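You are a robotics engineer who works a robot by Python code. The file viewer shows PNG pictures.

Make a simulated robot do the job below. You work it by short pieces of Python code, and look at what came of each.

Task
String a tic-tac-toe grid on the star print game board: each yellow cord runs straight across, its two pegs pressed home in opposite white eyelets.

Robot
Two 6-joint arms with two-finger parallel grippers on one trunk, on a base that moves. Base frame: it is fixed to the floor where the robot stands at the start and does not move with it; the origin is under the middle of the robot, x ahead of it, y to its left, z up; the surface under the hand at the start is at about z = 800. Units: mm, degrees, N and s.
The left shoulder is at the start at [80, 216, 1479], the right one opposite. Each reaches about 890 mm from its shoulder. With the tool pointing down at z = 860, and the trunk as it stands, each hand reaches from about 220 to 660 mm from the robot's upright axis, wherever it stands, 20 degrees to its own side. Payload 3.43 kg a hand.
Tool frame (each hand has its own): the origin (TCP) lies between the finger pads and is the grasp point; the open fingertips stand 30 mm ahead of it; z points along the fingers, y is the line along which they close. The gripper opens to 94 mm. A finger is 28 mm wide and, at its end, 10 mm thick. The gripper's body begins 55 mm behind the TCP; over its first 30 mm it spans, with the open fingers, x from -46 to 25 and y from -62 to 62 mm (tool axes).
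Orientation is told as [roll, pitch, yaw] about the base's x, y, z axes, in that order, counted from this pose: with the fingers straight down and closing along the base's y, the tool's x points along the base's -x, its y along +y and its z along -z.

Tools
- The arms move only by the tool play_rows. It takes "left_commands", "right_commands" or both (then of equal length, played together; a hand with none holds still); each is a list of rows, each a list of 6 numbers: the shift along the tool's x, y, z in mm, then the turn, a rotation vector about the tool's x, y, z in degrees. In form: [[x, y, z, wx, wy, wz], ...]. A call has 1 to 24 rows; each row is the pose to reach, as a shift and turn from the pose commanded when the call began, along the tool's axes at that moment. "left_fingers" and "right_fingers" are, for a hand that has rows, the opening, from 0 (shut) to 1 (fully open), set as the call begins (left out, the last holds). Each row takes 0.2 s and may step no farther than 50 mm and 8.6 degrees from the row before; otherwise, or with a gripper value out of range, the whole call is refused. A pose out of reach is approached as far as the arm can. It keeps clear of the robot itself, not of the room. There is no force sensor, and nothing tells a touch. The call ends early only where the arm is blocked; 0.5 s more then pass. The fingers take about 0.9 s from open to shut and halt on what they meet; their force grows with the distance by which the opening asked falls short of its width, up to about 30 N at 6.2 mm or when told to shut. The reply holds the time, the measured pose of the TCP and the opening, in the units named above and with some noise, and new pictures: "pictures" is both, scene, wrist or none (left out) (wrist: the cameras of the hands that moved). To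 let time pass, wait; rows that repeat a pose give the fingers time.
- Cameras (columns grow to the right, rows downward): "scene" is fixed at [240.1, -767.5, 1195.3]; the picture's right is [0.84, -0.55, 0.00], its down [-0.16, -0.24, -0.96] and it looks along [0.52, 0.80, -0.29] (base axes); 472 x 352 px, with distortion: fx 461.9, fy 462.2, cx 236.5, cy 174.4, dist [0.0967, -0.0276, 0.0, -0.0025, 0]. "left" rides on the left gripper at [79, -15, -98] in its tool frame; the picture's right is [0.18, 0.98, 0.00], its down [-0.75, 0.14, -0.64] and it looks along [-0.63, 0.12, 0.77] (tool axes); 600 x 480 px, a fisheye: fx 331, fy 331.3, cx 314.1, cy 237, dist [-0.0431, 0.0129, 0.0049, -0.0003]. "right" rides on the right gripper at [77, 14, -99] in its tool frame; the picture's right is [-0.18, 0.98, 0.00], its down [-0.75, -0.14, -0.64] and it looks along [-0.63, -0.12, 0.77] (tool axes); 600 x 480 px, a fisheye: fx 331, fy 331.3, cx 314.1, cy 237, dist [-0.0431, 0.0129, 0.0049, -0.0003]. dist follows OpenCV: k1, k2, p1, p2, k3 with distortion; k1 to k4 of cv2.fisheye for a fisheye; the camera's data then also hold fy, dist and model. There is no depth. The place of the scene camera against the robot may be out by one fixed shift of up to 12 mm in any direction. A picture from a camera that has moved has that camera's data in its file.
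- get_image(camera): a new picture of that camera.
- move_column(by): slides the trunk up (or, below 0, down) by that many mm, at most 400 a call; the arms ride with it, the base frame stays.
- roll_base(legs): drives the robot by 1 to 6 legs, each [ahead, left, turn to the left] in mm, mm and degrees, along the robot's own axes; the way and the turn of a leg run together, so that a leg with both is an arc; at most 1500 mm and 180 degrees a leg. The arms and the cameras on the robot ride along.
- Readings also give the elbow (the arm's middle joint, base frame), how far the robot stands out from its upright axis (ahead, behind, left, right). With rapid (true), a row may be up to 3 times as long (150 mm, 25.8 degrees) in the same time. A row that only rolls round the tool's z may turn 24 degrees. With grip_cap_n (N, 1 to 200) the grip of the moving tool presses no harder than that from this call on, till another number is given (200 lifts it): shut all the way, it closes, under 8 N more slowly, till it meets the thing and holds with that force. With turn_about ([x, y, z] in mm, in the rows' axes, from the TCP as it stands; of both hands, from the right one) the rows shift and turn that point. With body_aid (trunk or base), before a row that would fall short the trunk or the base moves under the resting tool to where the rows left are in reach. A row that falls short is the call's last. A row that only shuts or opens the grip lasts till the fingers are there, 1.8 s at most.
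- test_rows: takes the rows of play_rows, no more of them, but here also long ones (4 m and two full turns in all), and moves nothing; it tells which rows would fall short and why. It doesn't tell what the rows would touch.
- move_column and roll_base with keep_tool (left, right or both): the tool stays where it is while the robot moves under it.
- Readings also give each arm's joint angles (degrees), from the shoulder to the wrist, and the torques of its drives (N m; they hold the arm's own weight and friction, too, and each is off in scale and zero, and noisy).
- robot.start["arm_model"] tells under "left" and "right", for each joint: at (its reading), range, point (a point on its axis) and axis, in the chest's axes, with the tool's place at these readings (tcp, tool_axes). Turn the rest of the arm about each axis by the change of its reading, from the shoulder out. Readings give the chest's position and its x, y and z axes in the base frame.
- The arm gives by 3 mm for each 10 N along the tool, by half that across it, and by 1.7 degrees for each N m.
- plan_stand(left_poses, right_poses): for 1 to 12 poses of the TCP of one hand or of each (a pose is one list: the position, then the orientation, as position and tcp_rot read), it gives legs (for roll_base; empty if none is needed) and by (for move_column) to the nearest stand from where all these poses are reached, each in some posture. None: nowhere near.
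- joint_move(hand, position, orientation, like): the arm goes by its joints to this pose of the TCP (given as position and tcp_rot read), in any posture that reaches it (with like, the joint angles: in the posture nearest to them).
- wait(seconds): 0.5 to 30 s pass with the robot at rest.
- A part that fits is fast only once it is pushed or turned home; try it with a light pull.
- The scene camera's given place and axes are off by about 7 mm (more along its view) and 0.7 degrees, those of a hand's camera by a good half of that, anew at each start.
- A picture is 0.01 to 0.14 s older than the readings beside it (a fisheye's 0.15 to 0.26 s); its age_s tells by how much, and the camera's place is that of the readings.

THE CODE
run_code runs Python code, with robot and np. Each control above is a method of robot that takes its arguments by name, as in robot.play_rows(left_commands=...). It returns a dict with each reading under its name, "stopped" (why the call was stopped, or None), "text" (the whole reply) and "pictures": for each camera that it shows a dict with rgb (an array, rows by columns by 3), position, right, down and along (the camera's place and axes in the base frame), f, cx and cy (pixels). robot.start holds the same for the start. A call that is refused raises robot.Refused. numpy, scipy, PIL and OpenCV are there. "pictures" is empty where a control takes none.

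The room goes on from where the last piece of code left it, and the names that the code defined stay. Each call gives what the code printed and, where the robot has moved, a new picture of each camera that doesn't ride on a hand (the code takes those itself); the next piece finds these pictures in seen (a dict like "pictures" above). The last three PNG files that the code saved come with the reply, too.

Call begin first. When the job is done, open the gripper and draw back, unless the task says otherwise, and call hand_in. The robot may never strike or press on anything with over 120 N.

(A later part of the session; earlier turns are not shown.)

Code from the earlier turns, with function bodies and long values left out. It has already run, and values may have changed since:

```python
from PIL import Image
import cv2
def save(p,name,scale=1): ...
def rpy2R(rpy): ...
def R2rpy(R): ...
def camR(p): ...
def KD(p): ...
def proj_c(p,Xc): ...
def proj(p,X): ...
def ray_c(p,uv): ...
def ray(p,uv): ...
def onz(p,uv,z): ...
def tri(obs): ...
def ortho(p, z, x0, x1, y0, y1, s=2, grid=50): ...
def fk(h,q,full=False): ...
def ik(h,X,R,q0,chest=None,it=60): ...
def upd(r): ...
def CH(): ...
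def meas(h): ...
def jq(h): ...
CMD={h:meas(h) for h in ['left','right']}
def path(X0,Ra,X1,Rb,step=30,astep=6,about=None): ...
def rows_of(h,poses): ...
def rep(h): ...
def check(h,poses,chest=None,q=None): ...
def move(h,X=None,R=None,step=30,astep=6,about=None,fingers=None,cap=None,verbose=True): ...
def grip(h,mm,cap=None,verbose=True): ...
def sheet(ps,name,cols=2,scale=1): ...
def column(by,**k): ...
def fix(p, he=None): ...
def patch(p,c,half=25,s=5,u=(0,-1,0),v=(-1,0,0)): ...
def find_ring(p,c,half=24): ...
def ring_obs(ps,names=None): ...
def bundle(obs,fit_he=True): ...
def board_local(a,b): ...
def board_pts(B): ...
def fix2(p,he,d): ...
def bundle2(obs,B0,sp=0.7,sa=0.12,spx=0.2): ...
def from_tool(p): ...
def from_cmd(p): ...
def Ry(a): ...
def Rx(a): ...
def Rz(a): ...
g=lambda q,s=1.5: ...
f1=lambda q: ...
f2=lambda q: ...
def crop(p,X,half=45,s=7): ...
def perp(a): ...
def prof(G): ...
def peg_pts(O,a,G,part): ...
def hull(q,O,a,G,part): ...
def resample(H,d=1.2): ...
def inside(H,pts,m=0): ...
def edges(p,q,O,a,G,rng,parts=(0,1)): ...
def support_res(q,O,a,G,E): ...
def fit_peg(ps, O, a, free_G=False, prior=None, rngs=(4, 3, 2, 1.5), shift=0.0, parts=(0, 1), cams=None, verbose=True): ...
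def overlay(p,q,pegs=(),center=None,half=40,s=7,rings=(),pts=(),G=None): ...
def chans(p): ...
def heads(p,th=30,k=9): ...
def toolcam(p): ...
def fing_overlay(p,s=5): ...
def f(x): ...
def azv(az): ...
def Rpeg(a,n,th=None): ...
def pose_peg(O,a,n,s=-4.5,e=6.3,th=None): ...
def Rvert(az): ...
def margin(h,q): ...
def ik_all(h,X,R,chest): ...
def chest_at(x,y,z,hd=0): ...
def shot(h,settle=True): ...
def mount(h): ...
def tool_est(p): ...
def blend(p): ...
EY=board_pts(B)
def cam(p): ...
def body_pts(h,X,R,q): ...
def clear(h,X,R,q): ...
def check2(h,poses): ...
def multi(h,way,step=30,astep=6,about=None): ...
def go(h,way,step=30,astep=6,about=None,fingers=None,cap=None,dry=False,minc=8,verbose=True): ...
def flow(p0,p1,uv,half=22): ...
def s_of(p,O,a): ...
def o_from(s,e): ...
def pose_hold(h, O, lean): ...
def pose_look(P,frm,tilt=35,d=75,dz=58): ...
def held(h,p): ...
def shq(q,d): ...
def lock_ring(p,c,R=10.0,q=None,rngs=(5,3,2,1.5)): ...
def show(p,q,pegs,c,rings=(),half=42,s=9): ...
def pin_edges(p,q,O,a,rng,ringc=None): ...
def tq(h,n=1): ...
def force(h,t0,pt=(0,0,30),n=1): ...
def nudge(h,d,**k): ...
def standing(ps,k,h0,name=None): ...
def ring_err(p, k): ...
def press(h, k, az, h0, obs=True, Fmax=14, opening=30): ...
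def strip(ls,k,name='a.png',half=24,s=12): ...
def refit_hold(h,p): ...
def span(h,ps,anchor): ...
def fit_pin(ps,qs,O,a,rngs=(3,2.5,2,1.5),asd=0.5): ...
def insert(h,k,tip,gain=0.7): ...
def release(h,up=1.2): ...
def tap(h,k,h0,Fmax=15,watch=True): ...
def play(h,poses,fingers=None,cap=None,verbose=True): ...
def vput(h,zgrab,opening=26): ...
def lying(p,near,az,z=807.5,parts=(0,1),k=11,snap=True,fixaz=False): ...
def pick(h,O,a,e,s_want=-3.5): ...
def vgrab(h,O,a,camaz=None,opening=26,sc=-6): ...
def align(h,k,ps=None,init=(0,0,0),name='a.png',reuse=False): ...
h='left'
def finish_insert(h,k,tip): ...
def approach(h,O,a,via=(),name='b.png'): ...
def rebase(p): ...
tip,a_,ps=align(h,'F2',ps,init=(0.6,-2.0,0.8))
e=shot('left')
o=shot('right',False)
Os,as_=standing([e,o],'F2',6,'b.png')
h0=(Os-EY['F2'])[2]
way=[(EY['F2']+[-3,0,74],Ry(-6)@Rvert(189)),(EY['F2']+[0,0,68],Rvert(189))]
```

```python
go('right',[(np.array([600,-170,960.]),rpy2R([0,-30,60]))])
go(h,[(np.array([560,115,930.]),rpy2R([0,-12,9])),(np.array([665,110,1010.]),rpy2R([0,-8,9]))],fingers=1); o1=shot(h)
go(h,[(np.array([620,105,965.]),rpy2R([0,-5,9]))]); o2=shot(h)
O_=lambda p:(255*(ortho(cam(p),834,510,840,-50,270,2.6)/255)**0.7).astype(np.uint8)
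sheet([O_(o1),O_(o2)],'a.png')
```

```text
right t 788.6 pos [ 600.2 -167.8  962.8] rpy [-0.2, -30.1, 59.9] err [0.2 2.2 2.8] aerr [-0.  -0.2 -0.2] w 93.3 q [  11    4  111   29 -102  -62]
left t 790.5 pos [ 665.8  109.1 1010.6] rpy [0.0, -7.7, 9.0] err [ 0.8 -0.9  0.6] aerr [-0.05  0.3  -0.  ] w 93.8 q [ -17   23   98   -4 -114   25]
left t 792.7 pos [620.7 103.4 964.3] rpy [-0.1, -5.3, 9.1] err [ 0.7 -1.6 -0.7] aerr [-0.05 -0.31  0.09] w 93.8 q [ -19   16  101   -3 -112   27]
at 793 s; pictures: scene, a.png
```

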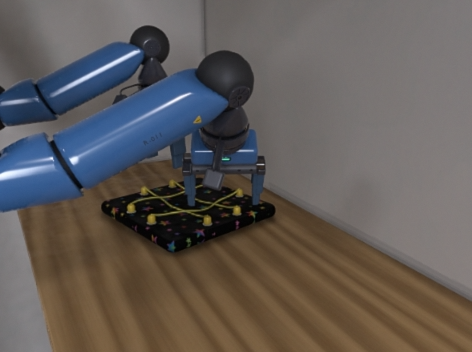

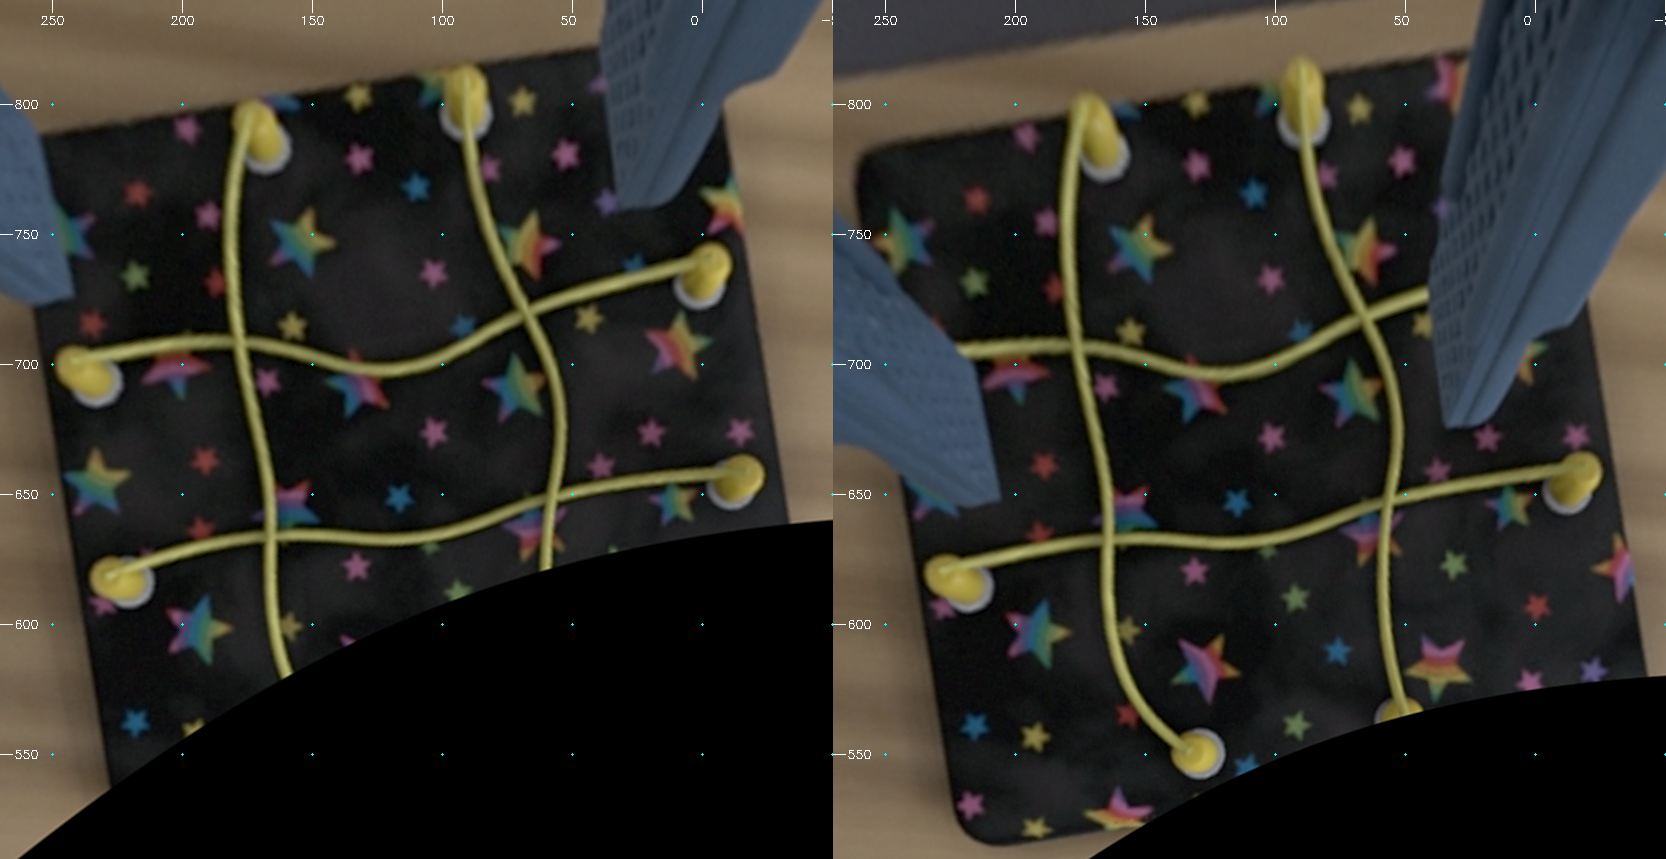

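```python
rebase(o2)
go(h,[(np.array([668,169,895.]),Rvert(189))],fingers=16/94,cap=200); p=shot(h)
im=ortho(cam(p),832,620,740,120,220,6,grid=20); Image.fromarray((255*(im/255)**0.7).astype(np.uint8)).save('b.png')
err=tool_est(p)[0]-CMD[h][0]; print(err)
go(h,[(np.array([668,169,865.])-err,Rvert(189))],step=10); t0=tq(h,2)
for i in range(6):
    nudge(h,[0,0,-1.5]); F=force(h,t0,n=2); print('Fz %.1f tip z %.1f'%(F[2],meas(h)[0][2]-29.5))
    if F[2]>1.5: nudge(h,[0,0,1.2]); break
p=shot(h); Image.fromarray(show(p,cam(p),[],np.array([668,169,832.]),half=70,s=5)).save('a.png')
```

```text
left rebase [-0.78 -1.33 -0.97]
left t 794.5 pos [669.7 171.7 894.6] rpy [-0.2, 0.1, 8.9] err [ 1.7  2.7 -0.4] aerr [-0.21  0.07 -0.1 ] w 16.2 q [  -9   21   80    0 -101   18]
[ 1.64  2.96 -0.55]
left t 796.0 pos [668.  166.  863.2] rpy [-0.1, 0.1, 8.9] err [ 1.64 -0.04 -2.35] aerr [-0.11  0.08 -0.1 ] w 16.2 q [ -9  21  75   0 -96  18]
Fz -0.9 tip z 834.1
Fz -0.3 tip z 834.3
Fz -0.8 tip z 831.5
Fz -0.4 tip z 830.4
Fz 0.6 tip z 829.8
Fz 3.6 tip z 828.8
at 803 s; pictures: scene, b.png, a.png
```

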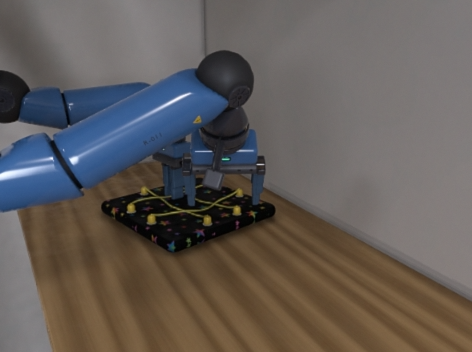

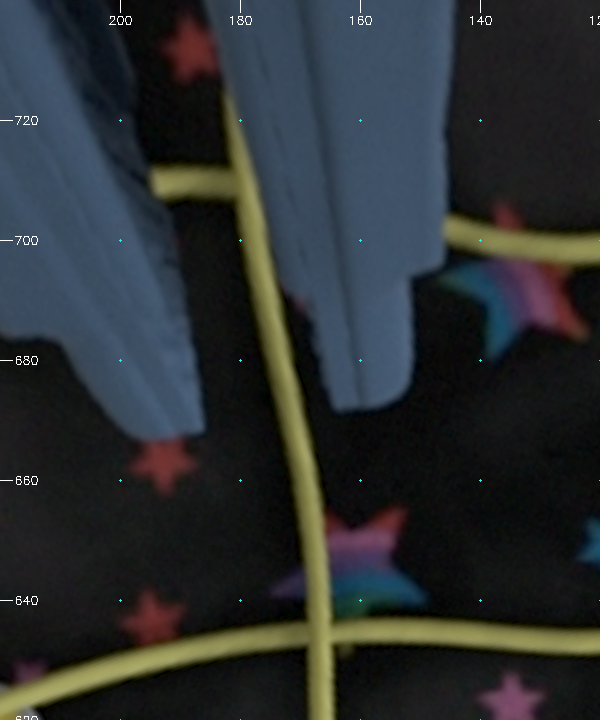

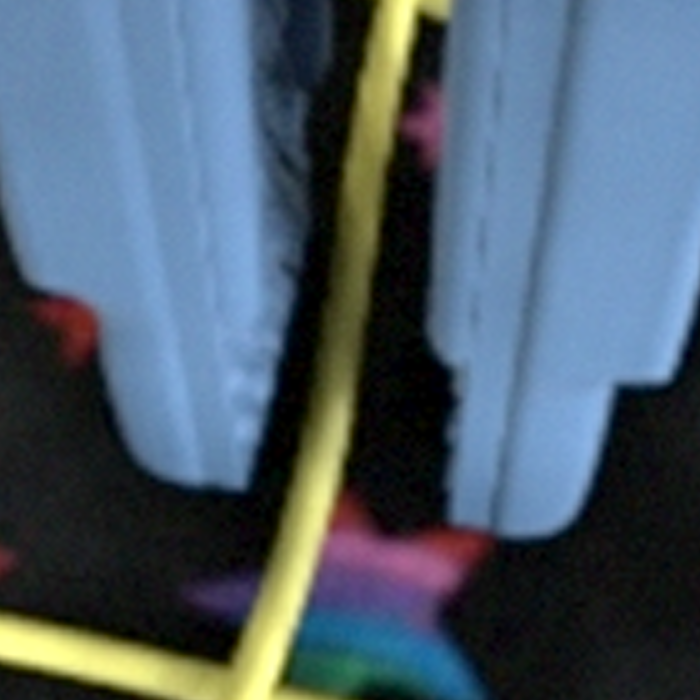

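```python
nudge(h,[0,0,0.6]); grip(h,7,verbose=False); nudge(h,28*azv(-81),step=3); print(force(h,t0,n=2)); upd(robot.wait(seconds=1))
grip(h,12,verbose=False); nudge(h,[0,0,30],step=6)
go(h,[(np.array([620,105,965.]),rpy2R([0,-5,9]))],fingers=1); o2=shot(h)
def O2_(p):
    im=O_(p).copy()
    for a,b in (('F1','K1'),('F2','K2'),('R1','L1'),('R2','L2')):
        T=lambda X:(int((270-X[1])*2.6),int((840-X[0])*2.6)); cv2.line(im,T(EY[a]),T(EY[b]),(255,0,0),1)
    return im
Image.fromarray(O2_(o2)).save('a.png')
```

```text
[-0.84  0.79  1.27]
left t 811.7 pos [621.1 103.9 966.5] rpy [0.1, -4.9, 9.0] err [ 1.1 -1.1  1.5] aerr [0.08 0.11 0.01] w 94.0 q [ -19   16  101   -2 -112   27]
at 812 s; pictures: scene, a.png
```

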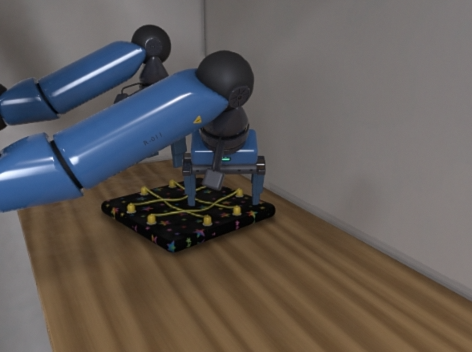

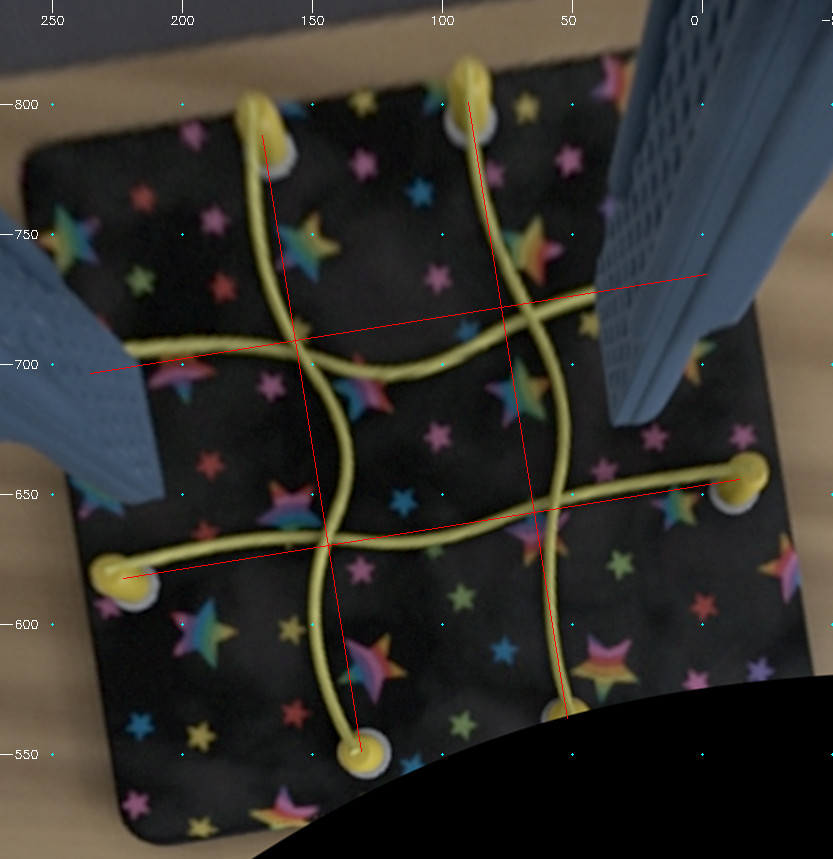

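```python
V={}
go('left',[(np.array([560,300,940.]),rpy2R([0,-30,-30]))])
go('right',[pose_look(EY['R1'],250,36,d=110,dz=62)]); V['R1']=shot('right')
go('right',[pose_look(EY['R2'],250,36,d=110,dz=62)]); V['R2']=shot('right')
go('right',[pose_look(EY['K1'],240,36,d=110,dz=70)]); V['K1']=shot('right')
go('right',[pose_look(EY['F1'],230,36,d=110,dz=95),pose_look(EY['F1'],230,36,d=110,dz=62)]); V['F1']=shot('right')
go('right',[(np.array([560,-200,960.]),rpy2R([0,-30,20]))])
go('left',[pose_look(EY['F2'],150,36,d=110,dz=62)]); V['F2']=shot('left')
go('left',[pose_look(EY['L1'],140,36,d=110,dz=62)]); V['L1']=shot('left')
go('left',[pose_look(EY['L2'],135,36,d=110,dz=62)]); V['L2']=shot('left')
go('left',[pose_look(EY['K2'],140,36,d=110,dz=70)]); V['K2']=shot('left')
ims=[]
for k,p in V.items():
    im=show(p,cam(p),[],EY[k]+[0,0,8],half=27,s=8); cv2.putText(im,k,(5,22),0,0.8,(255,0,0),2); ims.append(im)
sheet(ims,'a.png',cols=4)
```

```text
left t 814.3 pos [561.8 301.5 939.5] rpy [-0.1, -30.3, -29.8] err [ 1.8  1.5 -0.5] aerr [-0.22 -0.22  0.15] w 94.0 q [ 21  -7 119  23 -91 -46]
right t 815.2 pos [ 617.1 -118.2  892.4] rpy [0.5, -35.9, 69.9] err [-0.75 -0.4   1.5 ] aerr [0.04 0.41 0.19] w 93.3 q [  6   5  94  35 -90 -74]
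right t 816.8 pos [ 697.5 -105.   890.9] rpy [0.4, -35.9, 69.7] err [0.67 0.09 0.  ] aerr [ 0.02  0.34 -0.07] w 93.3 q [  4  18  77  34 -85 -74]
right t 818.6 pos [744.9  -2.7 897.4] rpy [0.1, -35.9, 60.1] err [-0.83  2.59 -1.5 ] aerr [-0.05  0.12  0.16] w 93.3 q [ -9  24  69  29 -71 -55]
right t 821.7 pos [492.3 -31.7 891.5] rpy [-0.2, -35.9, 50.1] err [-0.77  0.72  0.6 ] aerr [-0.18 -0.06 -0.02] w 93.3 q [-16 -20 118  21 -69 -37]
right t 824.0 pos [ 561.5 -200.7  960.3] rpy [-0.3, -29.9, 20.0] err [ 1.5 -0.7  0.3] aerr [-0.28  0.01 -0.15] w 93.3 q [ 10 -10 125  14 -89 -27]
left t 825.6 pos [455.6 186.8 891.2] rpy [0.0, -35.8, -29.6] err [-0.21  0.97  0.3 ] aerr [0.1  0.17 0.4 ] w 94.0 q [  1 -32 126  19 -64 -34]
left t 827.6 pos [535.1 293.5 889.7] rpy [0.0, -35.9, -39.9] err [ 2.02  0.27 -1.2 ] aerr [0.06 0.08 0.1 ] w 94.0 q [ 27 -12 112  33 -85 -65]
left t 829.2 pos [619.7 313.9 892.1] rpy [-0.1, -36.0, -44.6] err [1.15 0.89 1.2 ] aerr [-0.06  0.06  0.34] w 94.0 q [ 24   3  97  33 -86 -67]
left t 831.1 pos [705.1 241.1 899.1] rpy [-0.3, -36.0, -39.7] err [1.34 1.44 0.2 ] aerr [-0.19  0.16  0.12] w 94.0 q [ 10  12  88  28 -76 -51]
at 832 s; pictures: scene, a.png
```

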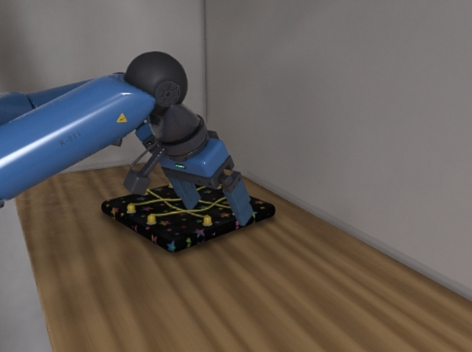

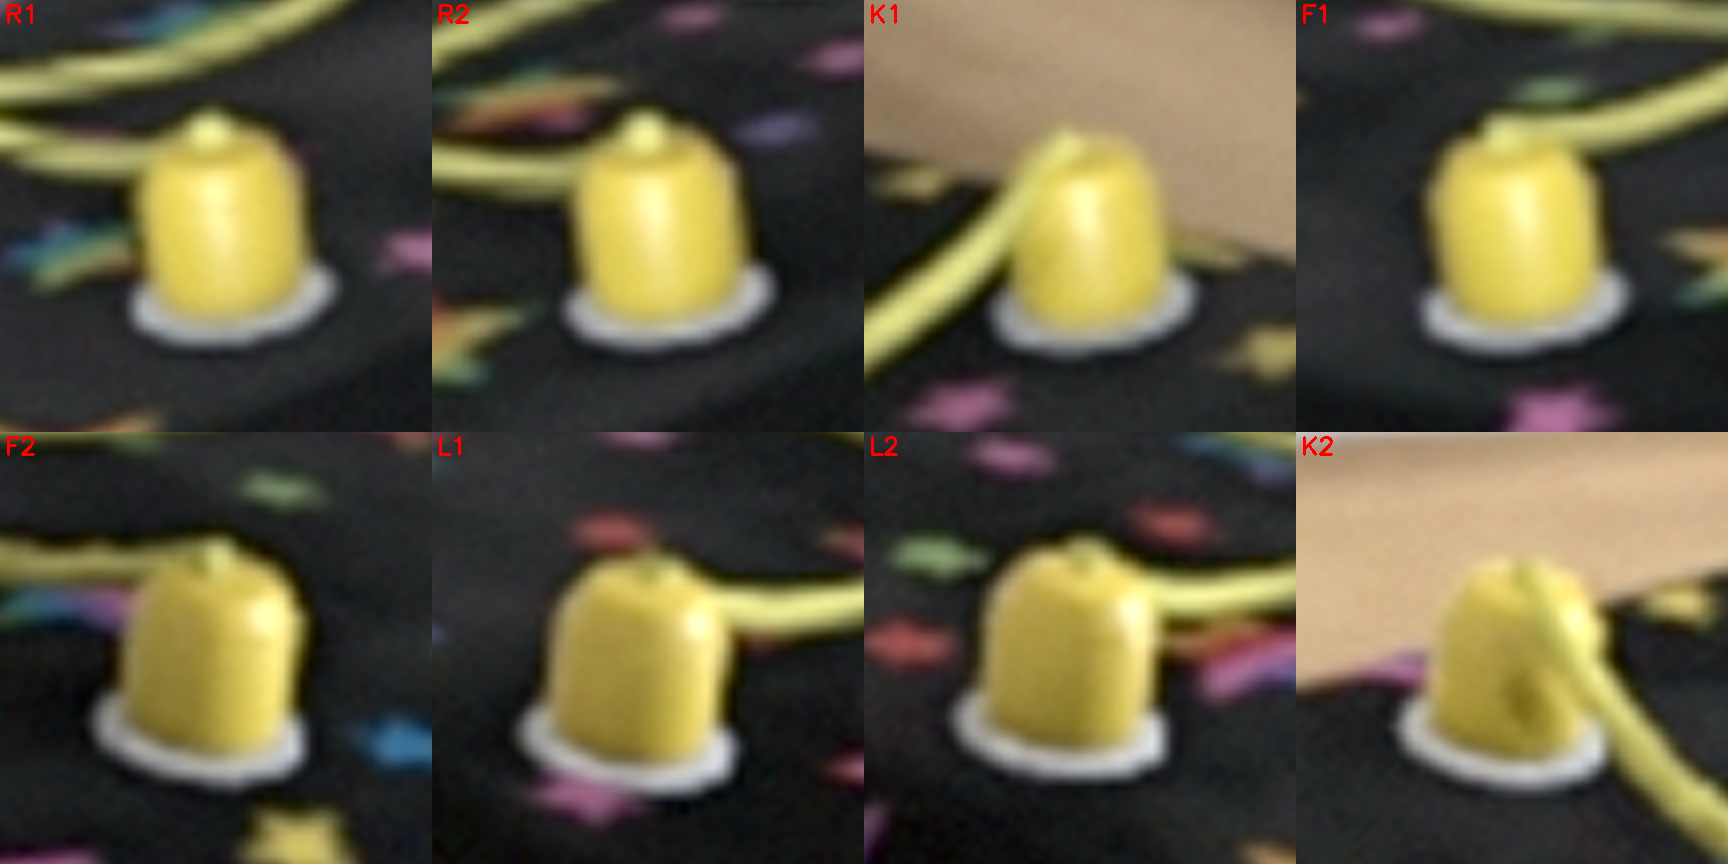

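```python
go('left',[(np.array([640,290,960.]),rpy2R([0,-32,-25])),(np.array([580,340,1020.]),rpy2R([0,-30,0]))],fingers=1)
go('right',[(np.array([570,-260,1040.]),rpy2R([0,-35,0]))],fingers=1)
upd(robot.wait(seconds=3)); s=shot('scene',False)
Image.fromarray(cv2.resize(s['rgb'][150:275,80:300],None,fx=5,fy=5,interpolation=cv2.INTER_CUBIC)).save('a.png')
```

```text
left t 833.9 pos [ 582.2  339.5 1021.1] rpy [-0.1, -30.1, 0.5] err [ 2.2 -0.5  1.1] aerr [-0.09 -0.1   0.45] w 94.0 q [ 18  -2 129   9 -98 -14]
right t 835.3 pos [ 571.  -259.4 1040.6] rpy [0.2, -34.9, 0.1] err [1.  0.6 0.6] aerr [0.16 0.1  0.21] w 93.3 q [ 16  -5 135   9 -96 -12]
at 838 s; pictures: scene, a.png
```

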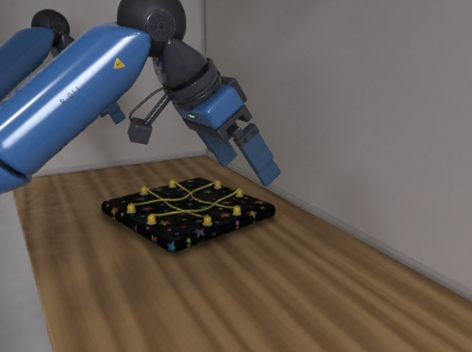

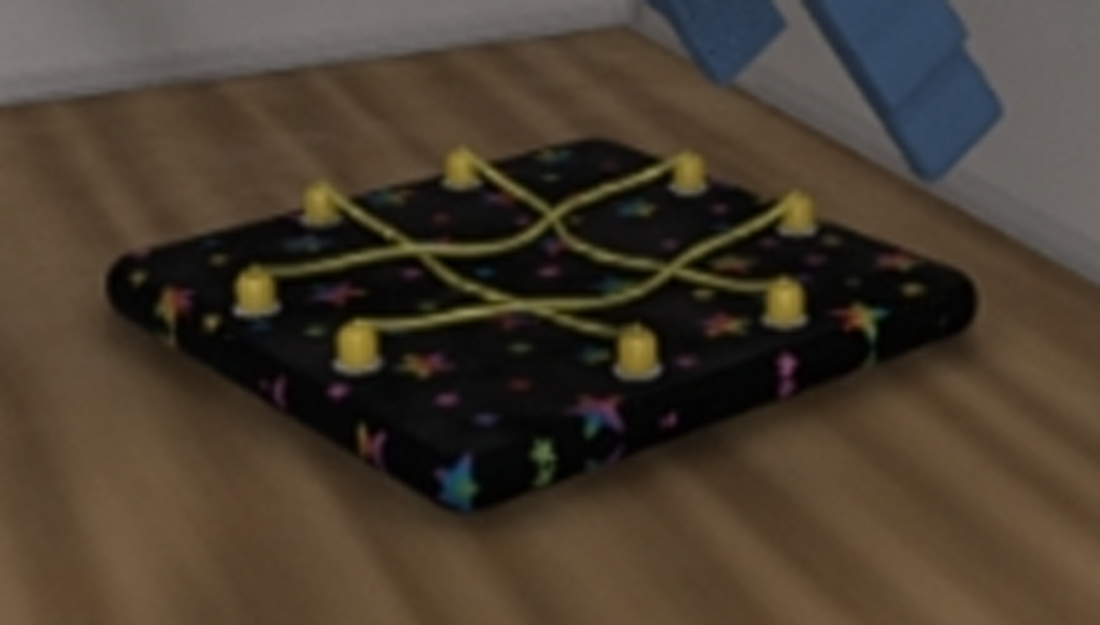

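Request:
hand_in()

```text
Handed in.
```

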